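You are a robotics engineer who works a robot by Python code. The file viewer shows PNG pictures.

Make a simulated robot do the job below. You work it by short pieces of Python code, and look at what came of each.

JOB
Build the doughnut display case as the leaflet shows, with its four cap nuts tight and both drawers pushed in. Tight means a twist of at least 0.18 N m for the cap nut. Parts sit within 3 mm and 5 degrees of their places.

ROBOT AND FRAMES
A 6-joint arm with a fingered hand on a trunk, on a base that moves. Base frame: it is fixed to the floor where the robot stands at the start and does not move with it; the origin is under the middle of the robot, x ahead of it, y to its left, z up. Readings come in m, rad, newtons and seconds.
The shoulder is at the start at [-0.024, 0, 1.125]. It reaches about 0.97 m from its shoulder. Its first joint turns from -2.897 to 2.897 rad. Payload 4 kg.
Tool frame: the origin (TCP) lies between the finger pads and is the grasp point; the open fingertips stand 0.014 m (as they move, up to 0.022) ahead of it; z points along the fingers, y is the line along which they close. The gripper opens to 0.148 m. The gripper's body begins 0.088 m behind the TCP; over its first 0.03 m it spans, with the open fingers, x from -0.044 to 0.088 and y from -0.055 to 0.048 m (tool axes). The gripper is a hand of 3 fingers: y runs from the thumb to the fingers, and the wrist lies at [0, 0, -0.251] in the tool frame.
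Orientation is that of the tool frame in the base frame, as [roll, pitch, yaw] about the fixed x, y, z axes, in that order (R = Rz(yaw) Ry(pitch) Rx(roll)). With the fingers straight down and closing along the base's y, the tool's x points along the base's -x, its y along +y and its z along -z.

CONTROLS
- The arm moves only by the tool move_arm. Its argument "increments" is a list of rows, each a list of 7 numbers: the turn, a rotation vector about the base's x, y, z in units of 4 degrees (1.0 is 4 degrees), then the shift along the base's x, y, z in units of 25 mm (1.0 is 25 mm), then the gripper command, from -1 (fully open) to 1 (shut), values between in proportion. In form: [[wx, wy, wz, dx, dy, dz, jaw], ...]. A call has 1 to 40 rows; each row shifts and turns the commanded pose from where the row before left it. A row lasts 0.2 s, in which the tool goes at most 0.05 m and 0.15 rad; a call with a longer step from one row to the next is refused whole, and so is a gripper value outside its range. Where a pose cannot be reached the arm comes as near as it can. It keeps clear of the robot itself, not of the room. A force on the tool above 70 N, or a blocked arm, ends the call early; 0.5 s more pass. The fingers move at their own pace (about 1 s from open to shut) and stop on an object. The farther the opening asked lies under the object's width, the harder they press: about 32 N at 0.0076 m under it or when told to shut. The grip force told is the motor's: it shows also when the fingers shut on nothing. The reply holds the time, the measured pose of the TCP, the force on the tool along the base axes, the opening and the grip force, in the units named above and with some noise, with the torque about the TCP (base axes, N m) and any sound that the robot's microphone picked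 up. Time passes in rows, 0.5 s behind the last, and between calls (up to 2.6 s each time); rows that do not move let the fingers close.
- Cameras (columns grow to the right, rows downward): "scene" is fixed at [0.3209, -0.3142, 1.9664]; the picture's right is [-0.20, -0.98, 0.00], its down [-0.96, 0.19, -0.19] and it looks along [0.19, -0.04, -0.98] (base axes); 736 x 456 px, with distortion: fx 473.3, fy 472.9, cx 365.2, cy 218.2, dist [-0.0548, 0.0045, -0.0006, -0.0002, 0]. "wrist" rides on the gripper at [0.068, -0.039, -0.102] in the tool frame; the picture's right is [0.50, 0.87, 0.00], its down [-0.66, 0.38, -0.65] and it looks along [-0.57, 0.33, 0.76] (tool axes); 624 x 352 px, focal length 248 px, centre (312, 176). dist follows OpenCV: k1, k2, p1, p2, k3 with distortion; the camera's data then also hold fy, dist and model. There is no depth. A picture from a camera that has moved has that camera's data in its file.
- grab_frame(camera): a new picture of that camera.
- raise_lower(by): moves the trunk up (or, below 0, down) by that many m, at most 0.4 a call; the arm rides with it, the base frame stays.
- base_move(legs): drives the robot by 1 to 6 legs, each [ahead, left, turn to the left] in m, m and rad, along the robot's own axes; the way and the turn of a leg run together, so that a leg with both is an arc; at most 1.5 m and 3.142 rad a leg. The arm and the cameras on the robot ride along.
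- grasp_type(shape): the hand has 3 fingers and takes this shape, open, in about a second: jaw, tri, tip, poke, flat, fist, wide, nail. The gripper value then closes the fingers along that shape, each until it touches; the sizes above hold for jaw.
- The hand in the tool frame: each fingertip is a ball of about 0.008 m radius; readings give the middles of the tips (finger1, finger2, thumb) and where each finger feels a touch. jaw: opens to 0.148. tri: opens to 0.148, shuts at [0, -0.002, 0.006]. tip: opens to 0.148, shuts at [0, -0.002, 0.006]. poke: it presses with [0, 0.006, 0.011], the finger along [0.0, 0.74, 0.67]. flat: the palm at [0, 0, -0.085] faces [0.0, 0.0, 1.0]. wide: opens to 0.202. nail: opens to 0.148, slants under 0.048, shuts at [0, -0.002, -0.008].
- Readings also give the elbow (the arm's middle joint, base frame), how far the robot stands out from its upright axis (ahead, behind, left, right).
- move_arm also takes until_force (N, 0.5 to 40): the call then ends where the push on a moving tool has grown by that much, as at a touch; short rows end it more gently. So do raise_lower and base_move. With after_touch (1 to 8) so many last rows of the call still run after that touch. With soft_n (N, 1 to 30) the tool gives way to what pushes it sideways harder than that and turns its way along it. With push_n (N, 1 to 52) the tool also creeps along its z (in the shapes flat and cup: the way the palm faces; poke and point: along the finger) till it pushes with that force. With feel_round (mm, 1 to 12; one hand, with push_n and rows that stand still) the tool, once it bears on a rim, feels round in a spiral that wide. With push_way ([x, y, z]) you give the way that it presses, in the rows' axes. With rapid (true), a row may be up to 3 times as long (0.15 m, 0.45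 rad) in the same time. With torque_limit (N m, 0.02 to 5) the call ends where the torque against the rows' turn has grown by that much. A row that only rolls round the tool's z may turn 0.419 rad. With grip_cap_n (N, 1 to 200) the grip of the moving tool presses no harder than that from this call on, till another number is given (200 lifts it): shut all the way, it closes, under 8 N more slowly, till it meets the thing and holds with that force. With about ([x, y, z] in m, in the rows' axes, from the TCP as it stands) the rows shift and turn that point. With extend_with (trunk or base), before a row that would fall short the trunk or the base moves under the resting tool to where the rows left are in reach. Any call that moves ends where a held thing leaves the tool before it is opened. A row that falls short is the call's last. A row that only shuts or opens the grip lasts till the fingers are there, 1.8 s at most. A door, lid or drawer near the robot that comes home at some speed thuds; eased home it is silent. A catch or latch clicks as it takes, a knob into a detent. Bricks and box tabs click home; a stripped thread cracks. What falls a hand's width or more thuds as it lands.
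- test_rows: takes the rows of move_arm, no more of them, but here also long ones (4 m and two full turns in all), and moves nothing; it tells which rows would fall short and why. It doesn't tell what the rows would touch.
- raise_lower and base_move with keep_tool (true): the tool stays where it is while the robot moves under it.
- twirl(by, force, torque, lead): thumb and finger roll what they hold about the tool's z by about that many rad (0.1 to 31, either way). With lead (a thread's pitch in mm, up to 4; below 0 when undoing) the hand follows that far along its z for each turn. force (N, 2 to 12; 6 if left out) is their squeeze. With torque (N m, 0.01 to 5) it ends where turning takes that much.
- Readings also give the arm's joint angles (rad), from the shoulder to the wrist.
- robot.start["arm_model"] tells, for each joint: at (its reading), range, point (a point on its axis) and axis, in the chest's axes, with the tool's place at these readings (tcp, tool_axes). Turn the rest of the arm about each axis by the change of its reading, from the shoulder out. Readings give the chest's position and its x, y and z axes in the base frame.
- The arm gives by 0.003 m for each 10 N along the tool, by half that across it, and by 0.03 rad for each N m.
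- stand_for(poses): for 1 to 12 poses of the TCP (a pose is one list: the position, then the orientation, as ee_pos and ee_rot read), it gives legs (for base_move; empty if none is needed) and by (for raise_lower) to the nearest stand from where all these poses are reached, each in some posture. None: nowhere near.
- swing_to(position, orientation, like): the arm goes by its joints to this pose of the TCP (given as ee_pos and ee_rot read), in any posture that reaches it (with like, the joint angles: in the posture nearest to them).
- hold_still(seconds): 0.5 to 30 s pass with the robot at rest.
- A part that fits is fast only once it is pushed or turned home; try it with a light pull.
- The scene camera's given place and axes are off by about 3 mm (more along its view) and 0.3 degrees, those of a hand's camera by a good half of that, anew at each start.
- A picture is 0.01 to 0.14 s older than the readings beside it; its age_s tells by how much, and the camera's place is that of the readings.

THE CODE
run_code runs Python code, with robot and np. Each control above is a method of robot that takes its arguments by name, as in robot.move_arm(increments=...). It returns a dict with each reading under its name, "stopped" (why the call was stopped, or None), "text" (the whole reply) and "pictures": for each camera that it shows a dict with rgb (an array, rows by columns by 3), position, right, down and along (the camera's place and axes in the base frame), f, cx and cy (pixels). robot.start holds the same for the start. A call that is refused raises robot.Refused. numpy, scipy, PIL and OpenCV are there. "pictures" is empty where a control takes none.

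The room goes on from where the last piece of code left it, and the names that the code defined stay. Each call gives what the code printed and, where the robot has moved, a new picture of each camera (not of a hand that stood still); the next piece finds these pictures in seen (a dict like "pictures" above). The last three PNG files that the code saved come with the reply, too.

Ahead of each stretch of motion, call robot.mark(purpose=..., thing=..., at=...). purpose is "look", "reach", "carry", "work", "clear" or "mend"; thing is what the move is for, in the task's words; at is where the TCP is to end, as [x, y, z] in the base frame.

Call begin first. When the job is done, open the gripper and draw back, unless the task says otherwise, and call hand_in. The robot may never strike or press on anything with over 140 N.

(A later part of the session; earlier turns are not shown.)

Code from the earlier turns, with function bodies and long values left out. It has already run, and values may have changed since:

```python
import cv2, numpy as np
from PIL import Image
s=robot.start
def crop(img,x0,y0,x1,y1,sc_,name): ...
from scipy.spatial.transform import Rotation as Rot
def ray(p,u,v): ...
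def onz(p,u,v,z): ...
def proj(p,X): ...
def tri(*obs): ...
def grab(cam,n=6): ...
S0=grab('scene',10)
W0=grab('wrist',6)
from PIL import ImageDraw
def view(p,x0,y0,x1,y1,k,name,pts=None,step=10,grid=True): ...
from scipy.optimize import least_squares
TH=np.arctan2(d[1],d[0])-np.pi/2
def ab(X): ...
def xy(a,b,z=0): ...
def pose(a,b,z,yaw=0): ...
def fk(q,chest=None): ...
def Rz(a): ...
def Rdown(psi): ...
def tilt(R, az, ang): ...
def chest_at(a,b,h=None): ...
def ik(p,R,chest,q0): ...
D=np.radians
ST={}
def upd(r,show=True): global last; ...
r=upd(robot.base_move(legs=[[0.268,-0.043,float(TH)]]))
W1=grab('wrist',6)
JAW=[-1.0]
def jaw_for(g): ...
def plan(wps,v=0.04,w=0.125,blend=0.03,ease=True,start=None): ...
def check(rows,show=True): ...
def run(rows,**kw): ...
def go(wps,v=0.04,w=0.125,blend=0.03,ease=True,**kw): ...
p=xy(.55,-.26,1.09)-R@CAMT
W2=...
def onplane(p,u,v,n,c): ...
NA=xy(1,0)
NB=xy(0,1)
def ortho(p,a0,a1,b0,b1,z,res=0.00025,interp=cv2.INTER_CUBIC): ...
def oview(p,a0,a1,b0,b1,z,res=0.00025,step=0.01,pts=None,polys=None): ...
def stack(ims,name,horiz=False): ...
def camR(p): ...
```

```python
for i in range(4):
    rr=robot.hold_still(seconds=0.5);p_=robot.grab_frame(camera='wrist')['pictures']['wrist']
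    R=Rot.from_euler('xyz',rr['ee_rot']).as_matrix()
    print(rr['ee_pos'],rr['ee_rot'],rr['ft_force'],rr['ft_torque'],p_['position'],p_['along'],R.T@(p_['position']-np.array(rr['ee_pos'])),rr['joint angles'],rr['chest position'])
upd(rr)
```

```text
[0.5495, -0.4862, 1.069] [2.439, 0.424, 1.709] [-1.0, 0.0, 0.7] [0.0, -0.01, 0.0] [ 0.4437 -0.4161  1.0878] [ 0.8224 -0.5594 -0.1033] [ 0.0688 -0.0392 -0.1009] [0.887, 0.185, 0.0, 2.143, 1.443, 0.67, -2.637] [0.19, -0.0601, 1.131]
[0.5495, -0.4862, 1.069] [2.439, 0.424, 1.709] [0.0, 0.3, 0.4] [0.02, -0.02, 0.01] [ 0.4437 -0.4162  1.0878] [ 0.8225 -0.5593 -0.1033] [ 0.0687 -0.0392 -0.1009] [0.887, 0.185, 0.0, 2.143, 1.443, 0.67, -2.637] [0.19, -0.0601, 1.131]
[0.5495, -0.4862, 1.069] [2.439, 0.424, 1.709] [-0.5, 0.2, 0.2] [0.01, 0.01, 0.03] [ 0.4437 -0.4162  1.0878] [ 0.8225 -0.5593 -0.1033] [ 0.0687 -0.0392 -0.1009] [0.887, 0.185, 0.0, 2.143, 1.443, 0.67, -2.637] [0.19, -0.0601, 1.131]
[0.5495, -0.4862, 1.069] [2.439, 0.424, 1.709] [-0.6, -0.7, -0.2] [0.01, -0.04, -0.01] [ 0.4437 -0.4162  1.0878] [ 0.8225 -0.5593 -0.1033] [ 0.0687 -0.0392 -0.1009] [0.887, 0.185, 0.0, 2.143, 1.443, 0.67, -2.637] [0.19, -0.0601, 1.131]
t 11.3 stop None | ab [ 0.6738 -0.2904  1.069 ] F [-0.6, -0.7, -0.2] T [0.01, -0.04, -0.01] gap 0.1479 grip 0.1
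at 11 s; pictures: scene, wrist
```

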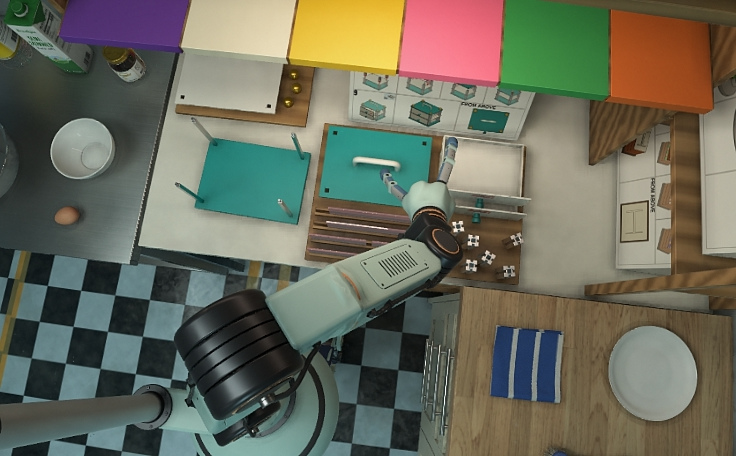

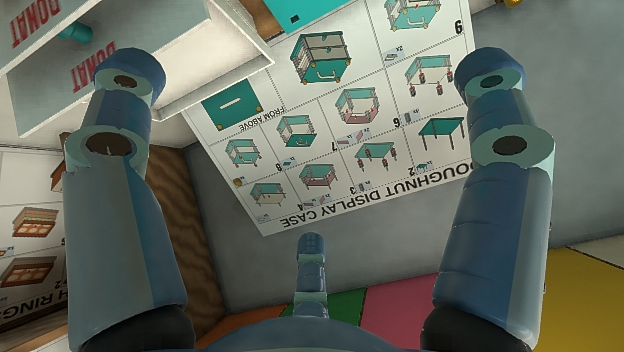

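```python
from scipy.optimize import minimize
from scipy.ndimage import map_coordinates, gaussian_filter
def gray(p): return (p['rgbf'] if 'rgbf' in p else p['rgb'].astype(float)).mean(2)
def sig(x,s): return 1/(1+np.exp(-np.clip(x/s,-30,30)))
def post_t(u,v,s,w=.012,h=.0047,sw=.0028,sd=.0045):
    u=np.abs(u);v=np.abs(v);m=np.maximum(u,v);n=np.minimum(u,v)
    return sig(w-m,s)*sig(m-h,s)*(1-sig(sw-n,s)*sig(m-(w-sd),s))
def fit_planar(p,c,R,tmpl,half,s=.0004,yaws=(0,),fityaw=True,img=None,search=0.004,mask=None):
    """template in the plane (R[:,0],R[:,1]) around c; returns centre, yaw, score"""
    g=gray(p) if img is None else img
    t=np.arange(-half,half+1e-9,half/24);U,V=np.meshgrid(t,t);U=U.ravel();V=V.ravel()
    if mask is not None: k=mask(U,V);U=U[k];V=V[k]
    T=tmpl(U,V,s);T=(T-T.mean())/T.std()
    def sc(x):
        y=x[2]*0.1 if fityaw else y0
        u=U*np.cos(y)-V*np.sin(y)+x[0]*1e-3;v=U*np.sin(y)+V*np.cos(y)+x[1]*1e-3
        uv=proj(p,c+u[:,None]*R[:,0]+v[:,None]*R[:,1]);I=map_coordinates(g,[uv[:,1],uv[:,0]],order=1,mode='nearest')
        return -np.mean(T*(I-I.mean()))/(I.std()+1e-6)
    best=None;ss=np.arange(-search,search+1e-9,0.0015)*1e3 if search>0 else [0]
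    for y0 in yaws:
        for dx in ss:
            for dy in ss:
                v_=sc([dx,dy,y0*10])
                if best is None or v_<best[0]: best=(v_,[dx,dy,y0*10],y0)
    y0=best[2];x0=np.array(best[1],float)
    r_=minimize(sc,x0,method='Nelder-Mead',options=dict(xatol=.01,fatol=1e-5,initial_simplex=np.vstack([x0,x0+np.eye(3)*.7])))
    return c+R[:,0]*r_.x[0]*1e-3+R[:,1]*r_.x[1]*1e-3,(r_.x[2]*.1 if fityaw else y0),-r_.fun
RC=Rz(TH)
posts0={'A':(.517,-.352),'B':(.558,-.345),'C':(.608,-.381),'D':(.581,-.417),'E':(.525,-.417),'F':(.547,-.453),'G':(.595,-.514),'H':(.522,-.501)}
OBS={}
views={'S':S0,'W0':W0,'W1':W1,'W2':W2}
for k,(a,b) in posts0.items():
    for vn,off in (('S',(0,0)),('W1',(.0035,-.003)),('W0',(.003,-.003))):
        if vn=='W0' and k not in 'ABGH': continue
        c,y,sc_=fit_planar(views[vn],xy(a+off[0],b+off[1],.934),RC,post_t,.0145,s=.0007 if vn=='S' else .0005,yaws=D(np.arange(-45,45,15)),search=.0045)
        print(k,vn,ab(c),round(np.degrees(y),1),round(sc_,2));OBS[('post'+k,vn)]=proj(views[vn],c)
hole_t=lambda u,v,s:-sig(.0048-np.maximum(abs(u),abs(v)),s)
for n,vn,px in [('hFR','S',(417.8,200.8)),('hBL','S',(334.6,132.3)),('hBR','S',(423.7,142.9)),('hFL','S',(326.3,189.7)),
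   ('hFR','W0',(187.5,194)),('hBL','W0',(233.6,263.5)),('hFR','W1',(304.3,185.2)),('hBR','W1',(271.8,226)),('hBL','W1',(390,223)),('hBR','W2',(294.5,17.5))]:
    if (n,vn)==('hBL','W1'): n='hFL'
    c,y,sc_=fit_planar(views[vn],onz(views[vn],*px,.881),RC,hole_t,.009,s=.0007,fityaw=False,search=.003,img=views[vn]['rgbf'][...,1])
    print(n,vn,ab(c),round(sc_,2));OBS[(n,vn)]=proj(views[vn],c)
```

```text
A S [ 0.5172 -0.3516  0.934 ] -7.7 0.96
A W1 [ 0.52   -0.3533  0.934 ] -7.5 0.97
A W0 [ 0.5201 -0.3548  0.934 ] -7.2 0.95
B S [ 0.5587 -0.3452  0.934 ] -18.0 0.98
B W1 [ 0.5619 -0.3467  0.934 ] -18.3 0.95
B W0 [ 0.5616 -0.3479  0.934 ] -18.0 0.88
C S [ 0.6078 -0.3806  0.934 ] 14.3 0.97
C W1 [ 0.6119 -0.3829  0.934 ] 13.9 0.93
D S [ 0.5806 -0.4168  0.934 ] -0.1 0.97
D W1 [ 0.5843 -0.4196  0.934 ] 0.2 0.96
E S [ 0.5252 -0.4166  0.934 ] -0.2 0.96
E W1 [ 0.5282 -0.4195  0.934 ] -0.1 0.98
F S [ 0.5469 -0.4529  0.934 ] -26.0 0.97
F W1 [ 0.5501 -0.4564  0.934 ] -26.0 0.96
G S [ 0.595  -0.5138  0.934 ] 26.9 0.89
G W1 [ 0.5991 -0.5183  0.934 ] 26.8 0.82
G W0 [ 0.5993 -0.5173  0.934 ] 28.9 0.36
H S [ 0.5221 -0.5004  0.934 ] 9.2 0.93
H W1 [ 0.525  -0.5049  0.934 ] 9.1 0.95
H W0 [ 0.5256 -0.5048  0.934 ] 9.1 0.79
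hFR S [ 0.667  -0.2919  0.881 ] 0.98
hBL S [ 0.8131 -0.0749  0.881 ] 0.99
hBR S [ 0.812  -0.2924  0.881 ] 0.98
hFL S [ 0.6682 -0.0744  0.881 ] 0.99
hFR W0 [ 0.6717 -0.2944  0.881 ] 0.98
hBL W0 [ 0.8172 -0.0761  0.881 ] 0.87
hFR W1 [ 0.6718 -0.293   0.881 ] 0.98
hBR W1 [ 0.8184 -0.2937  0.881 ] 0.96
hFL W1 [ 0.6723 -0.0718  0.881 ] 0.95
hBR W2 [ 0.8156 -0.2958  0.881 ] 0.97
at 11 s; pictures: none, as the robot has not moved
```

```python
# fingertip domes in the wrist picture
def dome_fit(p,c0,r0,angs,sign=None):
    g=p['rgbf'];pts=[]
    for t in angs:
        rs=np.arange(r0-5,r0+5,.25);u=c0[0]+rs*np.cos(t);v=c0[1]+rs*np.sin(t)
        I=np.stack([map_coordinates(g[...,k],[v,u],order=1) for k in range(3)],1)
        gr=gaussian_filter(np.linalg.norm(np.gradient(I,axis=0),axis=1),1.5);i=np.argmax(gr);pts.append((u[i],v[i]))
    return np.array(pts)
d2=dome_fit(W2,(310.5,246),13.5,D(np.arange(-180,1,15)))
dt=dome_fit(W0,(130,82),35,D(np.arange(-150,11,10)))
d1=dome_fit(W2,(489,82),35,D(np.arange(-190,-29,10)))
im1=[];view(W2,280,220,340,270,10,'a.png',pts=d2);view(W0,80,30,180,110,7,'b.png',pts=dt);view(W2,440,30,540,110,7,'c.png',pts=d1)
stack([Image.open(n) for n in('a.png','b.png','c.png')],'d.png',True)
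import os
for n in('a.png','b.png','c.png'): os.remove(n)
RCT=np.stack([[.5,.8660,0],[-.6571,.3794,-.6515],[-.5642,.3257,.7587]],1)
U_,_,V_=np.linalg.svd(RCT);RCT=U_@V_
CAMT=np.array([.0682,-.0394,-.1015])
wt=dict(position=CAMT,right=RCT[:,0],down=RCT[:,1],along=RCT[:,2],f=247.9,cx=311.5,cy=175.5)
for pts,tip in((d2,(-.0706,.0411,.006)),(dt,(.0005,-.0821,.0059)),(d1,(.071,.0408,.0059))):
    ds=[]
    for q in pts:
        o,d=ray(wt,*q);v=np.array(tip)-o;ds.append(np.linalg.norm(v-d*(v@d)))
    print(np.array(ds)*1000)
```

```text
[11.0406 10.9444 10.7451 10.6547 10.1619  9.6938  9.492   9.052   8.9489  8.9934  8.968   8.6471  8.7447]
[15.2438 14.1106 13.3099 12.8459 13.4742 12.269  11.7191 11.4809 10.8408 10.2992  9.7692  9.0652  8.5337  7.9556  7.6715  7.3624  6.8884]
[ 8.3563  8.7885  9.2239  9.6979 10.2745 10.5362 11.152  11.4655 11.8775 12.0081 12.265  12.2448 12.5757 12.5122 12.6357 13.2135 14.0929]
at 11 s; pictures: d.png
```

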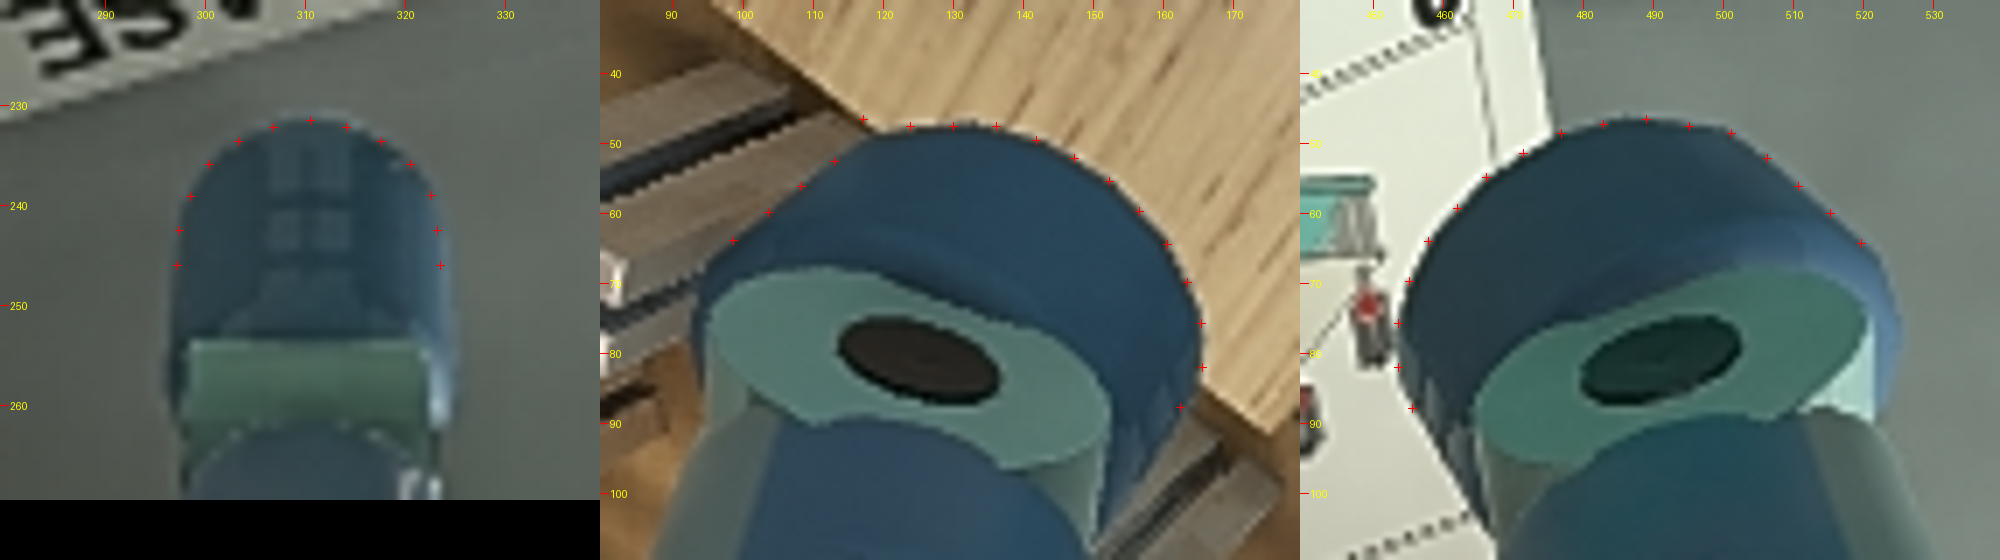

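```python
CAL={'scene':np.zeros(6),'wrist':np.zeros(6)}
def apply(p,d,extra=None):
    q=dict(p);R=camR(p);pos=np.array(p['position'])+R@d[:3];R=R@Rot.from_rotvec(d[3:]).as_matrix()
    if 'dist' not in p: q['cx']=p['cx']-.5;q['cy']=p['cy']-.5
    if extra is not None: pos=pos+extra[:3];R=Rot.from_rotvec(extra[3:]).as_matrix()@R
    q['position']=pos;q['right'],q['down'],q['along']=R.T;return q
def cal(p): return apply(p,CAL['scene' if 'dist' in p else 'wrist'])
ZG=lambda n:'post' if n.startswith('post') else ('lid' if n[0]=='h' else ('rod' if n.startswith('rod') else None))
def BA(OBS,views,vsig=(.0005,D(.06)),show=True):
    names=sorted({n for n,v in OBS if sum(1 for m,_ in OBS if m==n)>1});vs=[v for v in views if 'dist' not in views[v] and any(w==v for _,w in OBS)]
    X0=np.array([tri(*[(cal(views[v]),*uv) for (m,v),uv in OBS.items() if m==n])[0] for n in names])
    def f(x):
        ds,dw=x[:6],x[6:12];ex=x[12:12+6*len(vs)].reshape(-1,6);X=x[12+6*len(vs):].reshape(-1,3)
        cams={v:(apply(views[v],ds) if 'dist' in views[v] else apply(views[v],dw,ex[vs.index(v)] if v in vs else None)) for v in views}
        res=[(proj(cams[v],X[names.index(n)])-uv)/(.15 if 'dist' in views[v] else .25) for (n,v),uv in OBS.items() if n in names]
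        res+=[ds/np.r_[.003,.003,.005,[D(.3)]*3],(dw-np.r_[.0004,0,0,0,0,0])/np.r_[.0005,.0015,.0015,D(.17),D(.1),D(.1)],(ex/np.r_[[vsig[0]]*3,[vsig[1]]*3]).ravel()]
        for g in {ZG(n) for n in names}-{None}:
            z=np.array([X[i,2] for i,n in enumerate(names) if ZG(n)==g]);res.append((z-z.mean())/.0002)
        return np.concatenate(res)
    r_=least_squares(f,np.r_[CAL['scene'],CAL['wrist'],np.zeros(6*len(vs)),X0.ravel()],loss='soft_l1',x_scale=.001)
    x=r_.x;CAL['scene']=x[:6];CAL['wrist']=x[6:12];X=x[12+6*len(vs):].reshape(-1,3)
    if show:
        cov=np.linalg.inv(r_.jac.T@r_.jac);sd=np.sqrt(np.diag(cov))
        print('scene',x[:3]*1e3,np.degrees(x[3:6]),'wrist',x[6:9]*1e3,np.degrees(x[9:12]),'sd',sd[6:9]*1e3,np.degrees(sd[9:12]),'rms',np.sqrt(np.mean(r_.fun**2)))
        for v,e in zip(vs,x[12:12+6*len(vs)].reshape(-1,6)): print(v,e[:3]*1e3,np.degrees(e[3:]))
        for n,P,s_ in zip(names,X,sd[12+6*len(vs):].reshape(-1,3)): print(n,ab(P),(s_*1e3).round(1))
    return dict(zip(names,X))
OBS.pop(('postG','W0'))
PT=BA(OBS,views)
view(S0,170,110,315,230,8,'a.png')
```

```text
scene [ 0.0519 -0.3344 -1.9612] [-0.0207  0.1256 -0.1152] wrist [ 0.4755 -0.5711  0.648 ] [-0.0245 -0.0315 -0.022 ] sd [0.4861 1.2905 1.0608] [0.1191 0.0915 0.0883] rms 0.31005983955413186
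W0 [ 0.0505 -0.0971  0.4737] [-0.0069 -0.0349 -0.0075]
W1 [-0.1192  0.1177 -0.9596] [-0.0019  0.0308  0.0053]
W2 [ 0.0609 -0.0167  0.0809] [-0.0032 -0.0078  0.0008]
hBL [ 0.8115 -0.0774  0.8859] [2.6 1.2 2.4]
hBR [ 0.8109 -0.2945  0.8859] [2.1 1.2 2.3]
hFL [ 0.6671 -0.0771  0.8859] [2.1 1.2 2.3]
hFR [ 0.6665 -0.2941  0.8859] [1.6 0.9 2.3]
postA [ 0.5172 -0.354   0.9378] [1.1 0.8 2. ]
postB [ 0.5585 -0.3473  0.9377] [1.1 0.8 2. ]
postC [ 0.6077 -0.3828  0.9378] [1.2 0.9 2. ]
postD [ 0.5806 -0.4189  0.9378] [1.1 1.  2. ]
postE [ 0.5254 -0.4189  0.9378] [1.  0.9 2. ]
postF [ 0.547  -0.4551  0.9377] [1. 1. 2.]
postG [ 0.5952 -0.5159  0.9377] [1.  1.3 2. ]
postH [ 0.5224 -0.5027  0.9377] [0.9 1.1 2. ]
at 11 s; pictures: a.png
```

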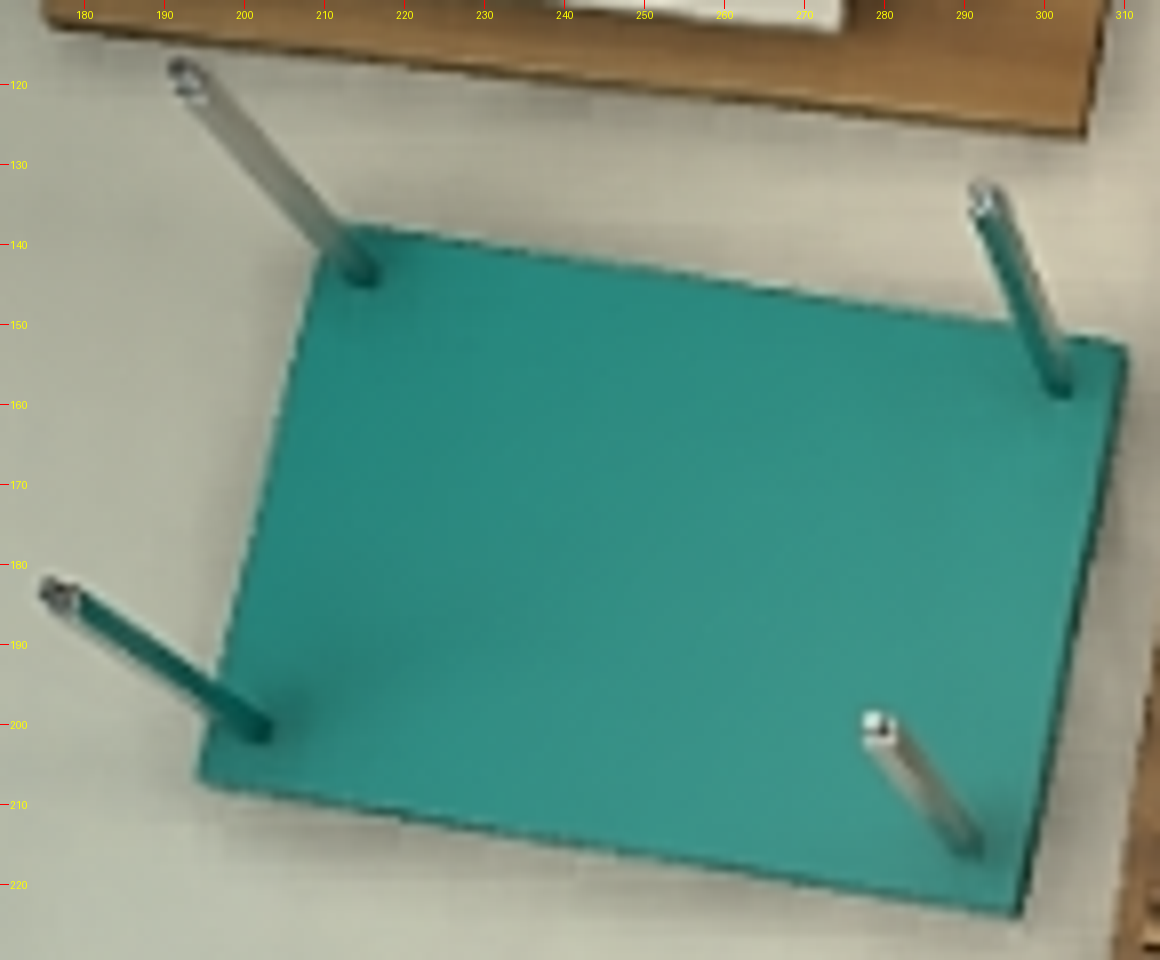

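```python
for q in [(125.5,81),(108.5,143.5),(130,48),(165,78),(93,80),(65,145),(149,148),(63,175),(69,345),(187,300)]:
    print(q,onplane(wt,*q,[1,0,0],.009),onplane(wt,*q,[1,0,0],0))
for q in [(310.5,232.5),(310.5,254),(310.5,262),(310.5,292),(310.5,300),(310.5,315)]:
    o,d=ray(wt,*q);print(q,[ (round(np.hypot(*(o+d*t)[:2]),4),round((o+d*t)[2],4)) for t in(.12,.15,.18)])
Sx=grab('scene',6);view(Sx,360,120,480,290,7,'a.png')
```

```text
(125.5, 81) [ 0.009  -0.0797 -0.015 ] [ 0.     -0.0858 -0.0018]
(108.5, 143.5) [ 0.009  -0.0682 -0.0454] [ 0.     -0.0726 -0.0368]
(130, 48) [ 0.009  -0.0897  0.0078] [ 0.     -0.0974  0.0244]
(165, 78) [ 0.009  -0.0724 -0.0016] [ 0.     -0.0774  0.0136]
(93, 80) [ 0.009  -0.0854 -0.022 ] [ 0.     -0.0924 -0.0099]
(65, 145) [ 0.009  -0.0745 -0.0509] [ 0.     -0.0799 -0.0432]
(149, 148) [ 0.009  -0.0599 -0.0414] [ 0.     -0.0631 -0.0323]
(63, 175) [ 0.009  -0.0696 -0.0592] [ 0.     -0.0742 -0.0528]
(69, 345) [ 0.009  -0.0497 -0.0892] [ 0.     -0.0513 -0.0873]
(187, 300) [ 0.009  -0.0352 -0.0792] [ 0.     -0.0346 -0.0758]
(310.5, 232.5) [(np.float64(0.0178), np.float64(-0.0303)), (np.float64(0.042), np.float64(-0.0125)), (np.float64(0.0661), np.float64(0.0053))]
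(310.5, 254) [(np.float64(0.0233), np.float64(-0.0383)), (np.float64(0.0488), np.float64(-0.0225)), (np.float64(0.0743), np.float64(-0.0067))]
(310.5, 262) [(np.float64(0.025), np.float64(-0.0413)), (np.float64(0.051), np.float64(-0.0262)), (np.float64(0.0769), np.float64(-0.0112))]
(310.5, 292) [(np.float64(0.0307), np.float64(-0.0524)), (np.float64(0.0581), np.float64(-0.0401)), (np.float64(0.0854), np.float64(-0.0278))]
(310.5, 300) [(np.float64(0.032), np.float64(-0.0552)), (np.float64(0.0596), np.float64(-0.0437)), (np.float64(0.0873), np.float64(-0.0321))]
(310.5, 315) [(np.float64(0.034), np.float64(-0.0605)), (np.float64(0.0622), np.float64(-0.0502)), (np.float64(0.0904), np.float64(-0.04))]
at 11 s; pictures: a.png
```

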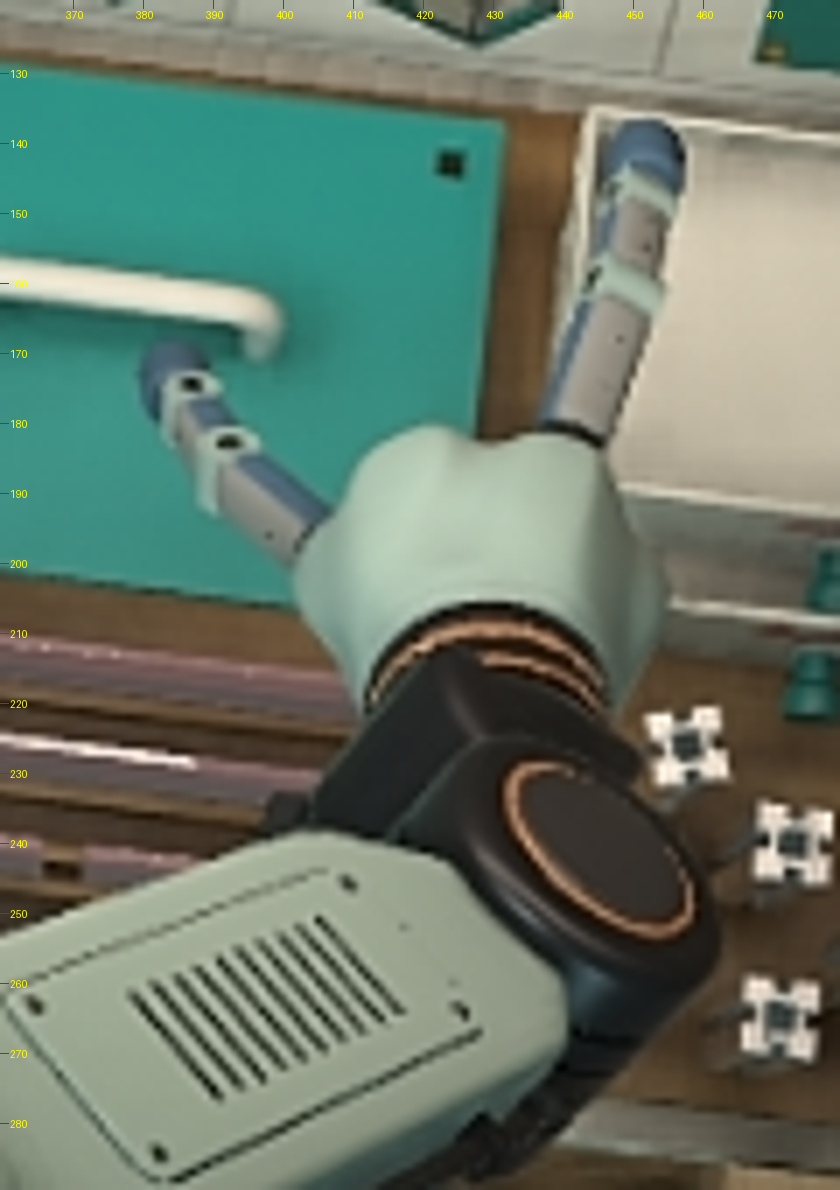

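```python
def sd_box(X,lo,hi):
    lo=np.array(lo);hi=np.array(hi);q=np.abs(X-(lo+hi)/2)-(hi-lo)/2
    return np.linalg.norm(np.maximum(q,0),axis=1)+np.minimum(q.max(1),0)
def sd_obox(X,c,half,yaw):
    Y=(X-np.array(c))@Rz(yaw);return sd_box(Y,-np.array(half),np.array(half))
def sd_cyl(X,a,b,r,z0,z1):
    q=np.stack([np.hypot(X[:,0]-a,X[:,1]-b)-r,np.abs(X[:,2]-(z0+z1)/2)-(z1-z0)/2],1)
    return np.linalg.norm(np.maximum(q,0),axis=1)+np.minimum(q.max(1),0)
def B_(lo,hi): return lambda X:sd_box(X,lo,hi)
def C_(*a): return lambda X:sd_cyl(X,*a)
def O_(*a): return lambda X:sd_obox(X,*a)
OB={'awning':B_((.763,-.75,1.283),(1.1,.34,1.32)),'wall':B_((1.06,-1,0),(1.3,1,2)),'counter':B_((.485,-1,.8),(1.1,.36,.853)),'steel':B_((.47,.36,.8),(1.1,1,.86)),
 'table':B_((-.5,-1.2,0),(.48,-.405,.91)),'side':B_((.8,-.76,.85),(1.1,-.72,1.29)),'rack':B_((.5,-.335,.85),(.63,-.04,.94)),
 'lid':B_((.65,-.312,.85),(.83,-.059,.887)),'handle':B_((.732,-.245,.88),(.748,-.125,.93)),'drawers':B_((.645,-.535,.85),(.83,-.32,.915)),'dfronts':B_((.645,-.535,.85),(.69,-.32,.965)),
 'knobs':B_((.618,-.44,.88),(.68,-.415,.935)),
 'shelf':B_((.845,.076,.85),(1.03,.33,.887)),'bowl':C_(.68,.53,.08,.85,.94),'bottle':C_(.92,.45,.04,.85,1.03),
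 'leaflet':lambda X:np.maximum.reduce([-((X[:,0]-.86)*.80-(X[:,2]-.85)*.6),X[:,1]+.1,-.53-X[:,1],X[:,2]-1.13])}
for k,(a,b) in dict(FL=(.611,.220),FR=(.601,.002),BL=(.756,.215),BR=(.745,-.004)).items(): OB['rod'+k]=C_(a,b,.004,.85,1.03)
OB['base']=O_((.678,.108,.86),(.09,.126,.009),D(-2.7))
POSTY=dict(A=-7.5,B=-18.1,C=14.1,D=0.,E=-.1,F=-26.,G=26.9,H=9.1)
for k in POSTY: P=ab(PT['post'+k]);OB['post'+k]=O_((P[0],P[1],.898),(.012,.012,.04),D(POSTY[k]))
def hand_spheres(gap):
    r=gap/2+.008;t=(.082-r)/.074;zt=.006+.032*t*(1-t)
    ch=np.array([[.038,-.09],[.068+(.040-.068)*t,-.045+.003*t],[.080+(.021-.080)*t,-.015+zt-.006+.004*t],[r,zt]])
    S=[];N=[]
    for nm,az in(('f1',30),('f2',150),('th',270)):
        for i in range(3):
            for u in np.linspace(0,1,5):
                q=ch[i]*(1-u)+ch[i+1]*u;S.append([q[0]*np.cos(D(az)),q[0]*np.sin(D(az)),q[1],.0095 if i==2 else .0105]);N.append(nm)
    for az in range(0,360,30):
        for z in(-.098,-.115,-.135): S.append([.04*np.cos(D(az)),.04*np.sin(D(az)),z,.011]);N.append('body')
    S.append([0,0,-.097,.012]);N.append('palm')
    for z in(-.15,-.18,-.21): S.append([0,0,z,.037]);N.append('neck')
    S.append([0,0,-.251,.048]);N.append('wrist')
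    S.append([.07,-.04,-.108,.019]);N.append('cam');S.append([.055,-.032,-.125,.019]);N.append('cam')
    return np.array(S),N
def clear(p,R,gap,q=None,skip=(),extra=None):
    S,N=hand_spheres(gap);N=list(N)
    if extra is not None: S=np.vstack([S,extra]);N+=['held']*len(extra)
    X=S[:,:3]@R.T+p;rad=S[:,3]
    if q is not None:
        pts=fk(q,ST['ch'])[2];arm=[pts[3]+(pts[5]-pts[3])*u for u in np.linspace(0,.9,8)]
        X=np.vstack([X,arm]);rad=np.r_[rad,np.linspace(.075,.05,8)];N+=['arm']*8
    X=X@RC;out={}
    for k,f in OB.items():
        if k in skip: continue
        d=f(X)-rad;i=np.argmin(d);out[k]=(float(d[i]),N[i])
    return out
def check(rows,skip=(),extra=None,show=True,thr=0.02,test=True):
    q=ST['q'].copy();worst=0;qs=[];mins={};pp,RR=ST['p'],ST['R']
    for n,((p,R),row) in enumerate(zip(plan.poses,rows)):
        q,e=ik(p,R,ST['ch'],q);worst=max(worst,e);qs.append(q)
        for u in(.5,1):
            Ru=Rot.from_rotvec(Rot.from_matrix(R@RR.T).as_rotvec()*u).as_matrix()@RR
            for k,(d,nm) in clear(pp+(p-pp)*u,Ru,(1-row[6])/2*.148,q,skip,extra).items():
                if k not in mins or d<mins[k][0]: mins[k]=(d,nm,n)
        pp,RR=p,R
    qs=np.array(qs);check.q=q
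    t=robot.test_rows(increments=rows[:40])['text'].split('\nfingertips')[0] if test else 'every row'
    if show: print('rows',len(rows),'ik',round(worst,4),'q',q.round(2),'step',np.abs(np.diff(np.vstack([ST['q'],qs]),axis=0)).max().round(2),'|',t,'| near:',{k:(round(v[0]*1000),v[1],v[2]) for k,v in mins.items() if v[0]<thr})
    return t.startswith('every row') and min(v[0] for v in mins.values())>0
LOG=[]
def look(n=5):
    p=grab('wrist',n);p['tp']=ST['p'].copy();p['tR']=ST['R'].copy();p['q']=ST['q'].copy();LOG.append(p)
    print('cam in tool',ST['R'].T@(p['position']-ST['p']),np.degrees(Rot.from_matrix(RCT.T@ST['R'].T@camR(p)).as_rotvec()).round(2))
    return p
Rp=tilt(Rdown(D(-90)),np.pi,D(4))
rows=plan([(xy(.66,-.12,1.10),tilt(Rdown(D(-75)),0,D(18))),(xy(.655,.108,1.075),Rp)],blend=.08)
if check(rows):
    robot.mark(purpose='reach',thing='base of the display case',at=list(xy(.735,.108,.875)));run(rows);W3=look()
```

```text
rows 12 ik 0.0 q [-0.23  0.16  0.    1.84 -0.02  1.08  0.26] step 0.46 | every row is in reach | near: {}
t 14.2 stop None | ab [0.6545 0.1063 1.0761] F [-0.3, 0.0, 1.2] T [0.0, 0.0, -0.02] gap 0.1479 grip 0.0
cam in tool [ 0.0685 -0.0385 -0.1013] [-0.07 -0.02 -0.  ]
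at 14 s; pictures: scene, wrist
```

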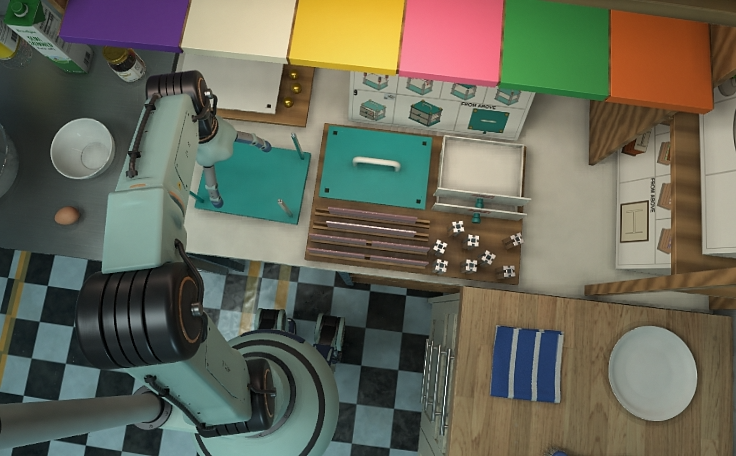

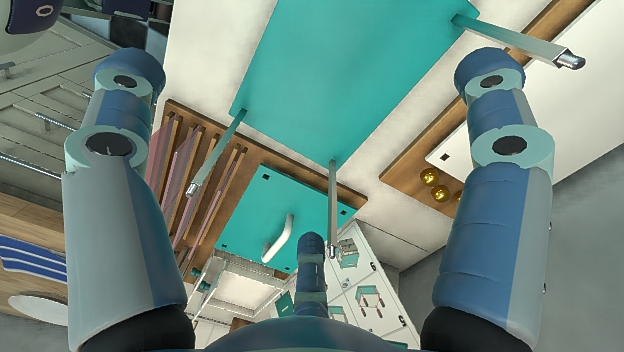

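```python
view(W3,430,0,624,110,7,'a.png')
view(W3,170,90,380,290,6,'b.png')
view(W3,370,130,480,220,10,'c.png')
```

```text
at 14 s; pictures: a.png, b.png, c.png
```

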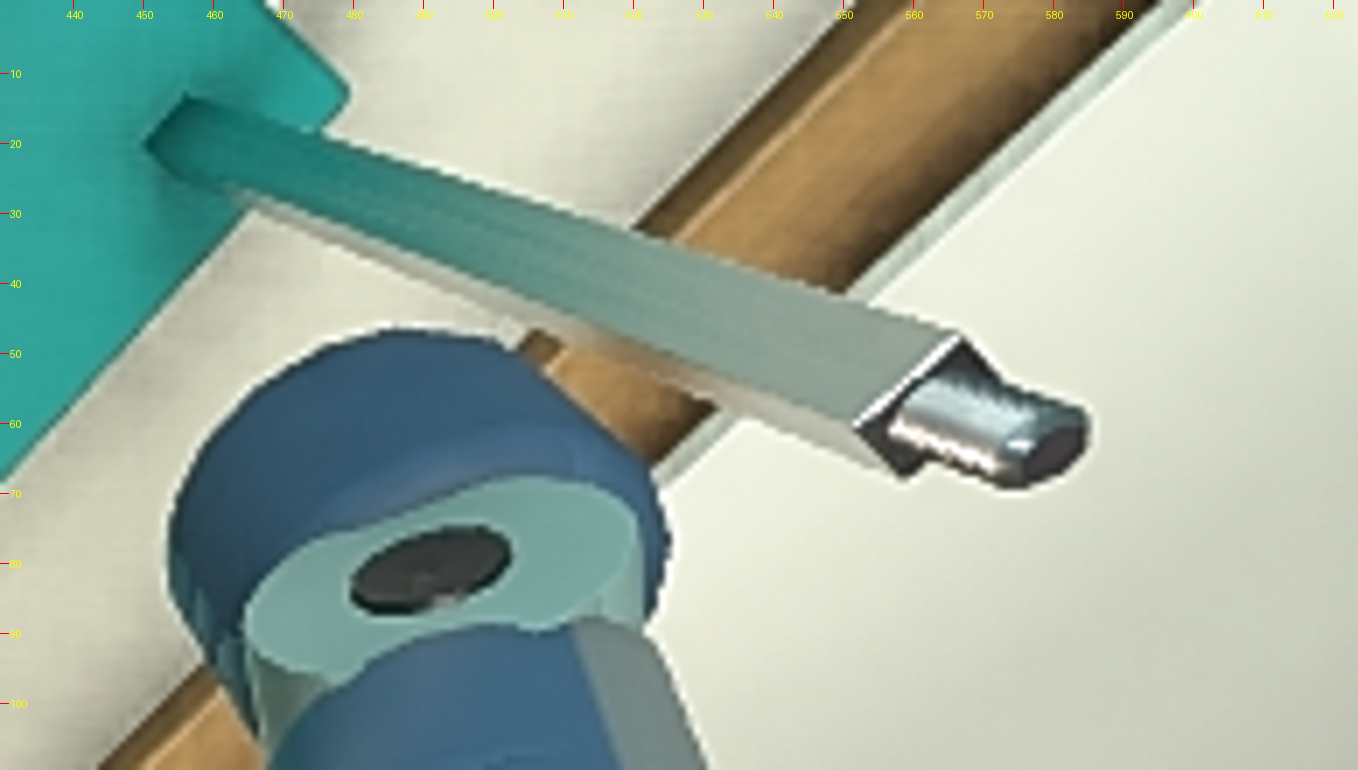

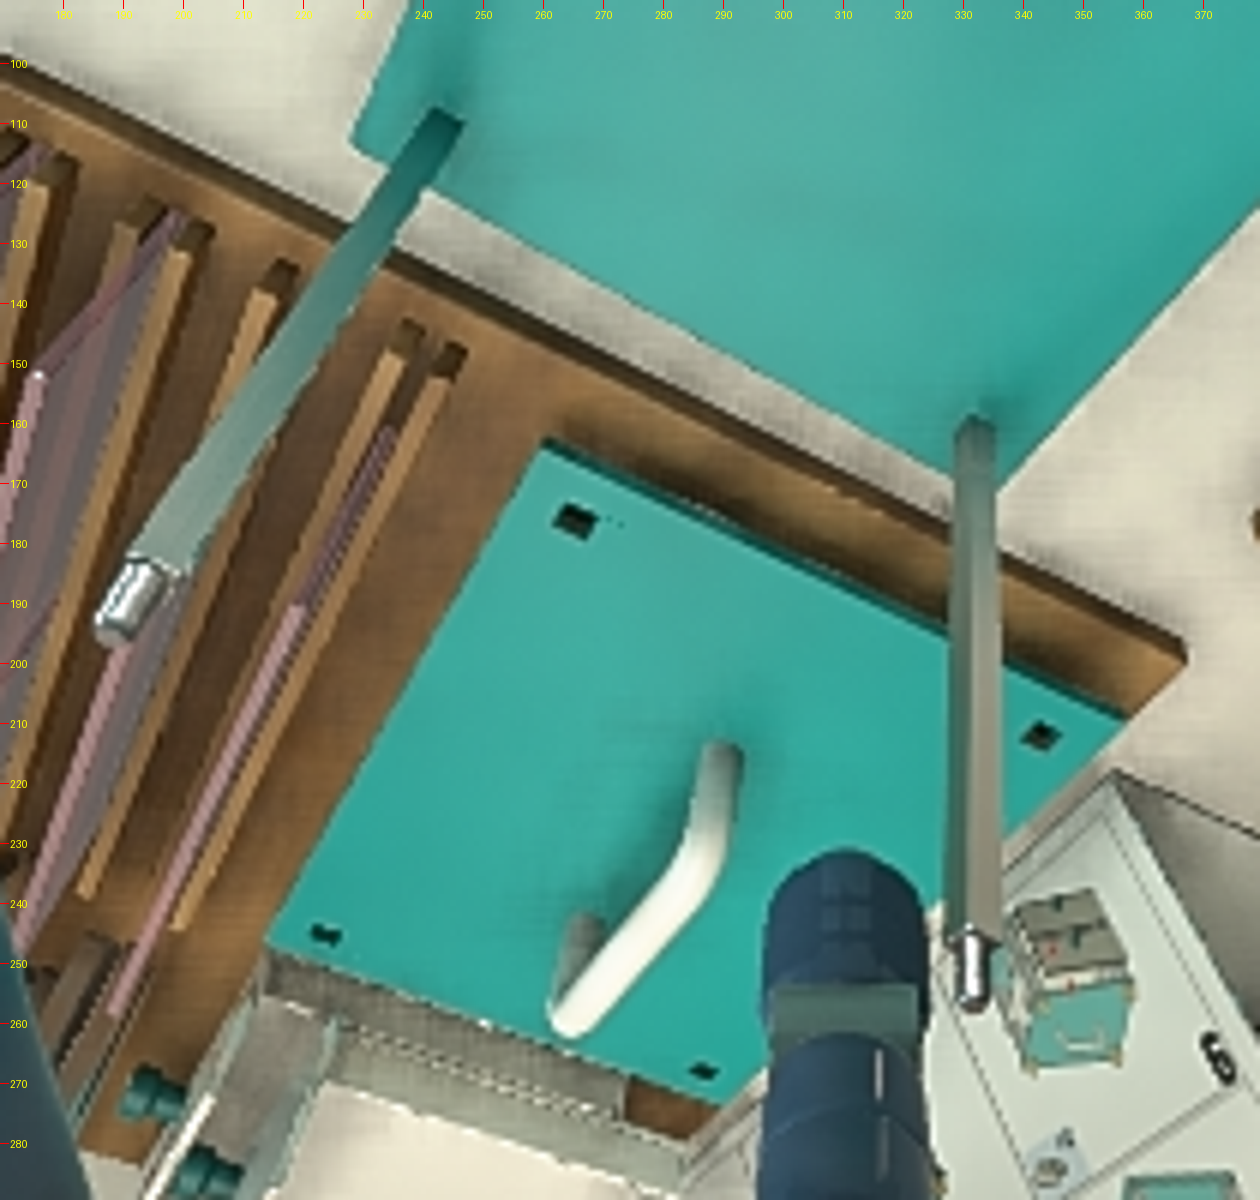

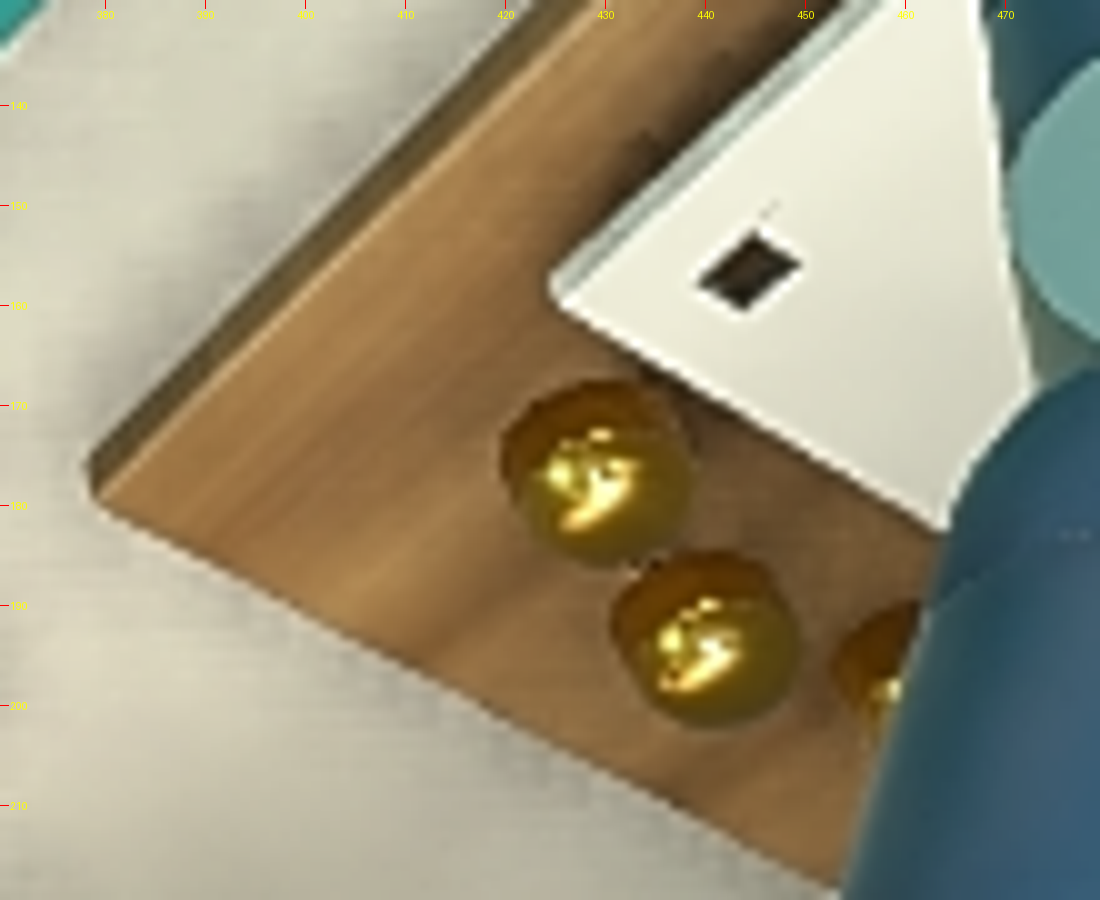

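```python
views['W3']=W3
def fit_hole(vn,px,z=.885):
    p_=cal(views[vn]);c,y,sc_=fit_planar(p_,onz(p_,*px,z),RC,hole_t,.009,s=.0007,fityaw=False,search=.003,img=views[vn]['rgbf'][...,1]);return proj(p_,c)
for n,px in dict(hFL=(265.3,176.3),hBL=(343,212),hFR=(223.8,245.2),hBR=(286.6,268),sFR=(444.3,156.6)).items(): OBS[(n,'W3')]=fit_hole('W3',px)
OBS[('sFR','S')]=fit_hole('S',(268.4,105.4));OBS[('sFL','S')]=fit_hole('S',(182,96.3))
PT=BA(OBS,views)
cS=cal(S0);c3=cal(W3)
for n,a_,b_ in [('BL tip',(191.6,117.8),(579.5,63.5)),('FR tip',(279,199.8),(188.5,194.5)),('BR tip',(291.9,133.3),(331.8,256.8)),('base BL',(209.7,137),(479.5,13)),('base FR',(297,224),(228,113.5)),
    ('tray2 FR',(305,126),(379,179.5)),('shelf FR',(274.3,113),(425.5,160)),('lid FL',(318.3,195.8),(259.5,164)),('tray BL',(324,123),(367.5,200))]:
    X,e=tri((cS,*a_),(c3,*b_));print(n,ab(X),e)
for z in (.864,.866,.868): print(z,[ab(onz(c3,*q,z)) for q in [(450,20),(456,13),(241.5,107),(247,109.5)]])
for z in (1.018,1.02,1.022): print(z,[ab(onz(c3,*q,z)) for q in [(566.5,47.7),(551.5,60.7),(558.5,68)]])
```

```text
scene [ 0.2346 -0.0457  0.4711] [-0.0251  0.1525 -0.1237] wrist [ 0.3899 -0.7161  1.2043] [-0.0226 -0.0531 -0.0325] sd [0.4398 1.2775 0.9023] [0.0978 0.0715 0.0821] rms 0.31249402125052783
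W0 [ 0.1411 -0.1827  0.8011] [-0.0152 -0.0576 -0.0095]
W1 [-0.1754  0.2206 -0.5362] [0.0097 0.0219 0.0148]
W2 [ 0.0634 -0.1612  0.1715] [-0.0127 -0.0129 -0.0072]
W3 [-0.0341  0.1346 -0.2399] [ 0.0288  0.003  -0.0102]
hBL [ 0.8103 -0.0786  0.8871] [0.8 0.8 1.6]
hBR [ 0.8098 -0.2947  0.887 ] [0.8 0.7 1.5]
hFL [ 0.6663 -0.0783  0.8871] [0.7 0.8 1.5]
hFR [ 0.6658 -0.2945  0.8871] [0.7 0.6 1.5]
postA [ 0.517  -0.3541  0.9386] [0.8 0.6 1.5]
postB [ 0.5582 -0.3475  0.9386] [0.8 0.6 1.5]
postC [ 0.6073 -0.3829  0.9386] [0.8 0.6 1.5]
postD [ 0.5803 -0.4189  0.9386] [0.8 0.7 1.5]
postE [ 0.5252 -0.4188  0.9386] [0.8 0.7 1.5]
postF [ 0.5468 -0.455   0.9386] [0.8 0.7 1.5]
postG [ 0.5948 -0.5156  0.9386] [0.8 0.8 1.5]
postH [ 0.5222 -0.5024  0.9386] [0.8 0.8 1.5]
sFR [0.8582 0.0906 0.8912] [1.1 1.1 1.9]
BL tip [0.7509 0.2085 1.0365] [0.0001, 0.0001]
FR tip [ 0.598  -0.0024  1.0357] [0.0001, 0.0001]
BR tip [ 0.7414 -0.0071  1.0371] [0.0002, 0.0002]
base BL [0.7654 0.2233 0.8783] [0.0007, 0.0007]
base FR [ 0.5805 -0.0188  0.8702] [0.0005, 0.0005]
tray2 FR [ 0.8262 -0.0012  0.8679] [0.0007, 0.0007]
shelf FR [0.8409 0.0734 0.8919] [0.0003, 0.0003]
lid FL [ 0.6495 -0.0613  0.8879] [0.0002, 0.0002]
tray BL [ 0.839  -0.0468  0.8687] [0.0005, 0.0005]
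0.864 [array([0.7509, 0.2059, 0.864 ]), array([0.7512, 0.2133, 0.864 ]), array([ 0.5932, -0.0037,  0.864 ]), array([ 0.601 , -0.0032,  0.864 ])]
0.866 [array([0.7501, 0.2057, 0.866 ]), array([0.7504, 0.213 , 0.866 ]), array([ 0.5934, -0.0026,  0.866 ]), array([ 0.6011, -0.002 ,  0.866 ])]
0.868 [array([0.7493, 0.2056, 0.868 ]), array([0.7496, 0.2128, 0.868 ]), array([ 0.5936, -0.0015,  0.868 ]), array([ 0.6013, -0.0009,  0.868 ])]
1.018 [array([0.753 , 0.2137, 1.018 ]), array([0.7529, 0.2058, 1.018 ]), array([0.7602, 0.2055, 1.018 ])]
1.02 [array([0.7513, 0.2132, 1.02  ]), array([0.7513, 0.2054, 1.02  ]), array([0.7585, 0.2051, 1.02  ])]
1.022 [array([0.7497, 0.2127, 1.022 ]), array([0.7497, 0.205 , 1.022 ]), array([0.7567, 0.2048, 1.022 ])]
at 14 s; pictures: none, as the robot has not moved
```

```python
c2=cal(W2);c0=cal(W0)
print('wall foot',ab(onz(c2,182,148,.86)),ab(onz(c2,500,5,.86)),ab(onz(c0,203,287,.86)),ab(onz(c3,440,248,.86)))
for aw in (1.045,1.055):
  for n,w,sc_ in [('green/pink',(367,288),(500,85)),('yellow/cream',(566,248.3),(288,63))]:
    X=onplane(c2,*w,NA,aw);print(n,ab(X),'front',ab(onplane(cS,*sc_,NB,ab(X)[1])),ab(onz(cS,*sc_,X[2])))
OB['counter']=B_((.485,-1,.8),(1.1,.36,.860));OB['base']=O_((.672,.103,.866),(.09,.126,.006),D(-2.5))
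for k,(a,b) in dict(FL=(.607,.214),FR=(.598,-.002),BL=(.751,.2085),BR=(.7414,-.007)).items(): OB['rod'+k]=C_(a,b,.0055,.85,1.037)
Rp=tilt(Rdown(D(-90)),np.pi,D(9))
FM=np.array([0,.041,.006])
ph=xy(.779,.102,.879)-Rp@FM;print(ab(ph),'thumb',ab(ph+Rp@np.array([0,-.082,.006])))
rows=plan([(xy(.675,.104,.97),None),(ph+[0,0,.03],Rp),(ph,Rp)],v=.03,blend=.04)
check(rows)
```

```text
wall foot [ 1.0484 -0.6992  0.86  ] [1.0583 0.016  0.86  ] [ 1.0416 -0.0333  0.86  ] [ 1.0527 -0.0808  0.86  ]
green/pink [ 1.045  -0.3611  1.2758] front [ 0.7537 -0.3611  1.3155] [ 0.7751 -0.371   1.2758]
yellow/cream [ 1.045  -0.0378  1.2758] front [ 0.7583 -0.0378  1.3001] [ 0.7713 -0.0319  1.2758]
green/pink [ 1.055  -0.3632  1.2796] front [ 0.7583 -0.3632  1.307 ] [ 0.773  -0.37    1.2796]
yellow/cream [ 1.055  -0.0333  1.2796] front [ 0.7681 -0.0333  1.2817] [ 0.7692 -0.0328  1.2796]
[0.7394 0.102  0.8913] thumb [0.6575 0.102  0.8982]
rows 9 ik 0.0 q [-0.17  0.66  0.    1.59  0.01  0.91  0.18] step 0.11 | every row is in reach | near: {'counter': (9, 'f2', 8), 'base': (6, 'f1', 8)}
at 14 s; pictures: scene, wrist
```

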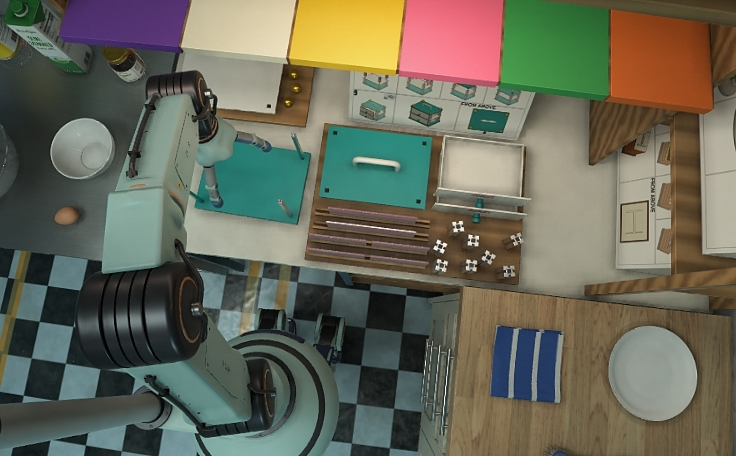

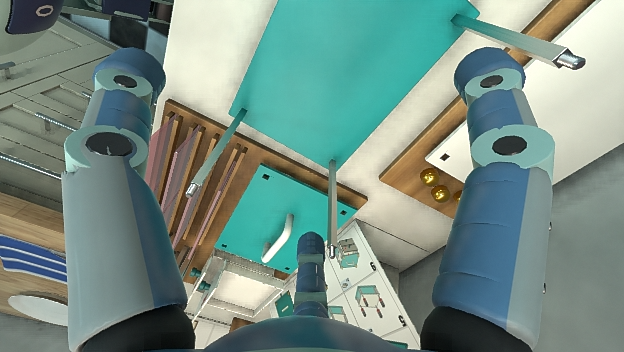

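```python
OB['awning']=B_((.762,-.75,1.275),(1.1,.34,1.32));OB['wall']=B_((1.045,-1,0),(1.3,1,2))
def step(dv,n=1,jaw=None,rot=(0,0,0)):
    j=JAW[0] if jaw is None else jaw
    return [[float(x) for x in np.r_[np.array(rot)/n/D(4),np.array(dv)/n/.025,j]] for i in range(n)]
run(rows);W4=look()
r=run(step([0,0,-.016],8)+step([0,0,.0025]),until_force=3,after_touch=1)
print(r['text'].split('chest axes')[1]);print('tip z',(ST['p']+ST['R']@FM)[2])
```

```text
t 16.4 stop None | ab [0.7379 0.1032 0.8898] F [0.5, -0.4, 0.0] T [-0.01, 0.03, -0.04] gap 0.1479 grip 0.0
cam in tool [ 0.0674 -0.0388 -0.1025] [-0.14 -0.09 -0.11]
t 18.9 stop None | ab [0.7384 0.1024 0.8833] F [0.5, -0.3, 0.0] T [0.02, -0.02, 0.0] gap 0.1479 grip 0.0
: [[0.9462, -0.2955, -0.1322], [0.2981, 0.9545, 0.0], [0.1262, -0.0394, 0.9912]]
stops so far: 1
tip z 0.871019387751773
at 19 s; pictures: scene, wrist
```

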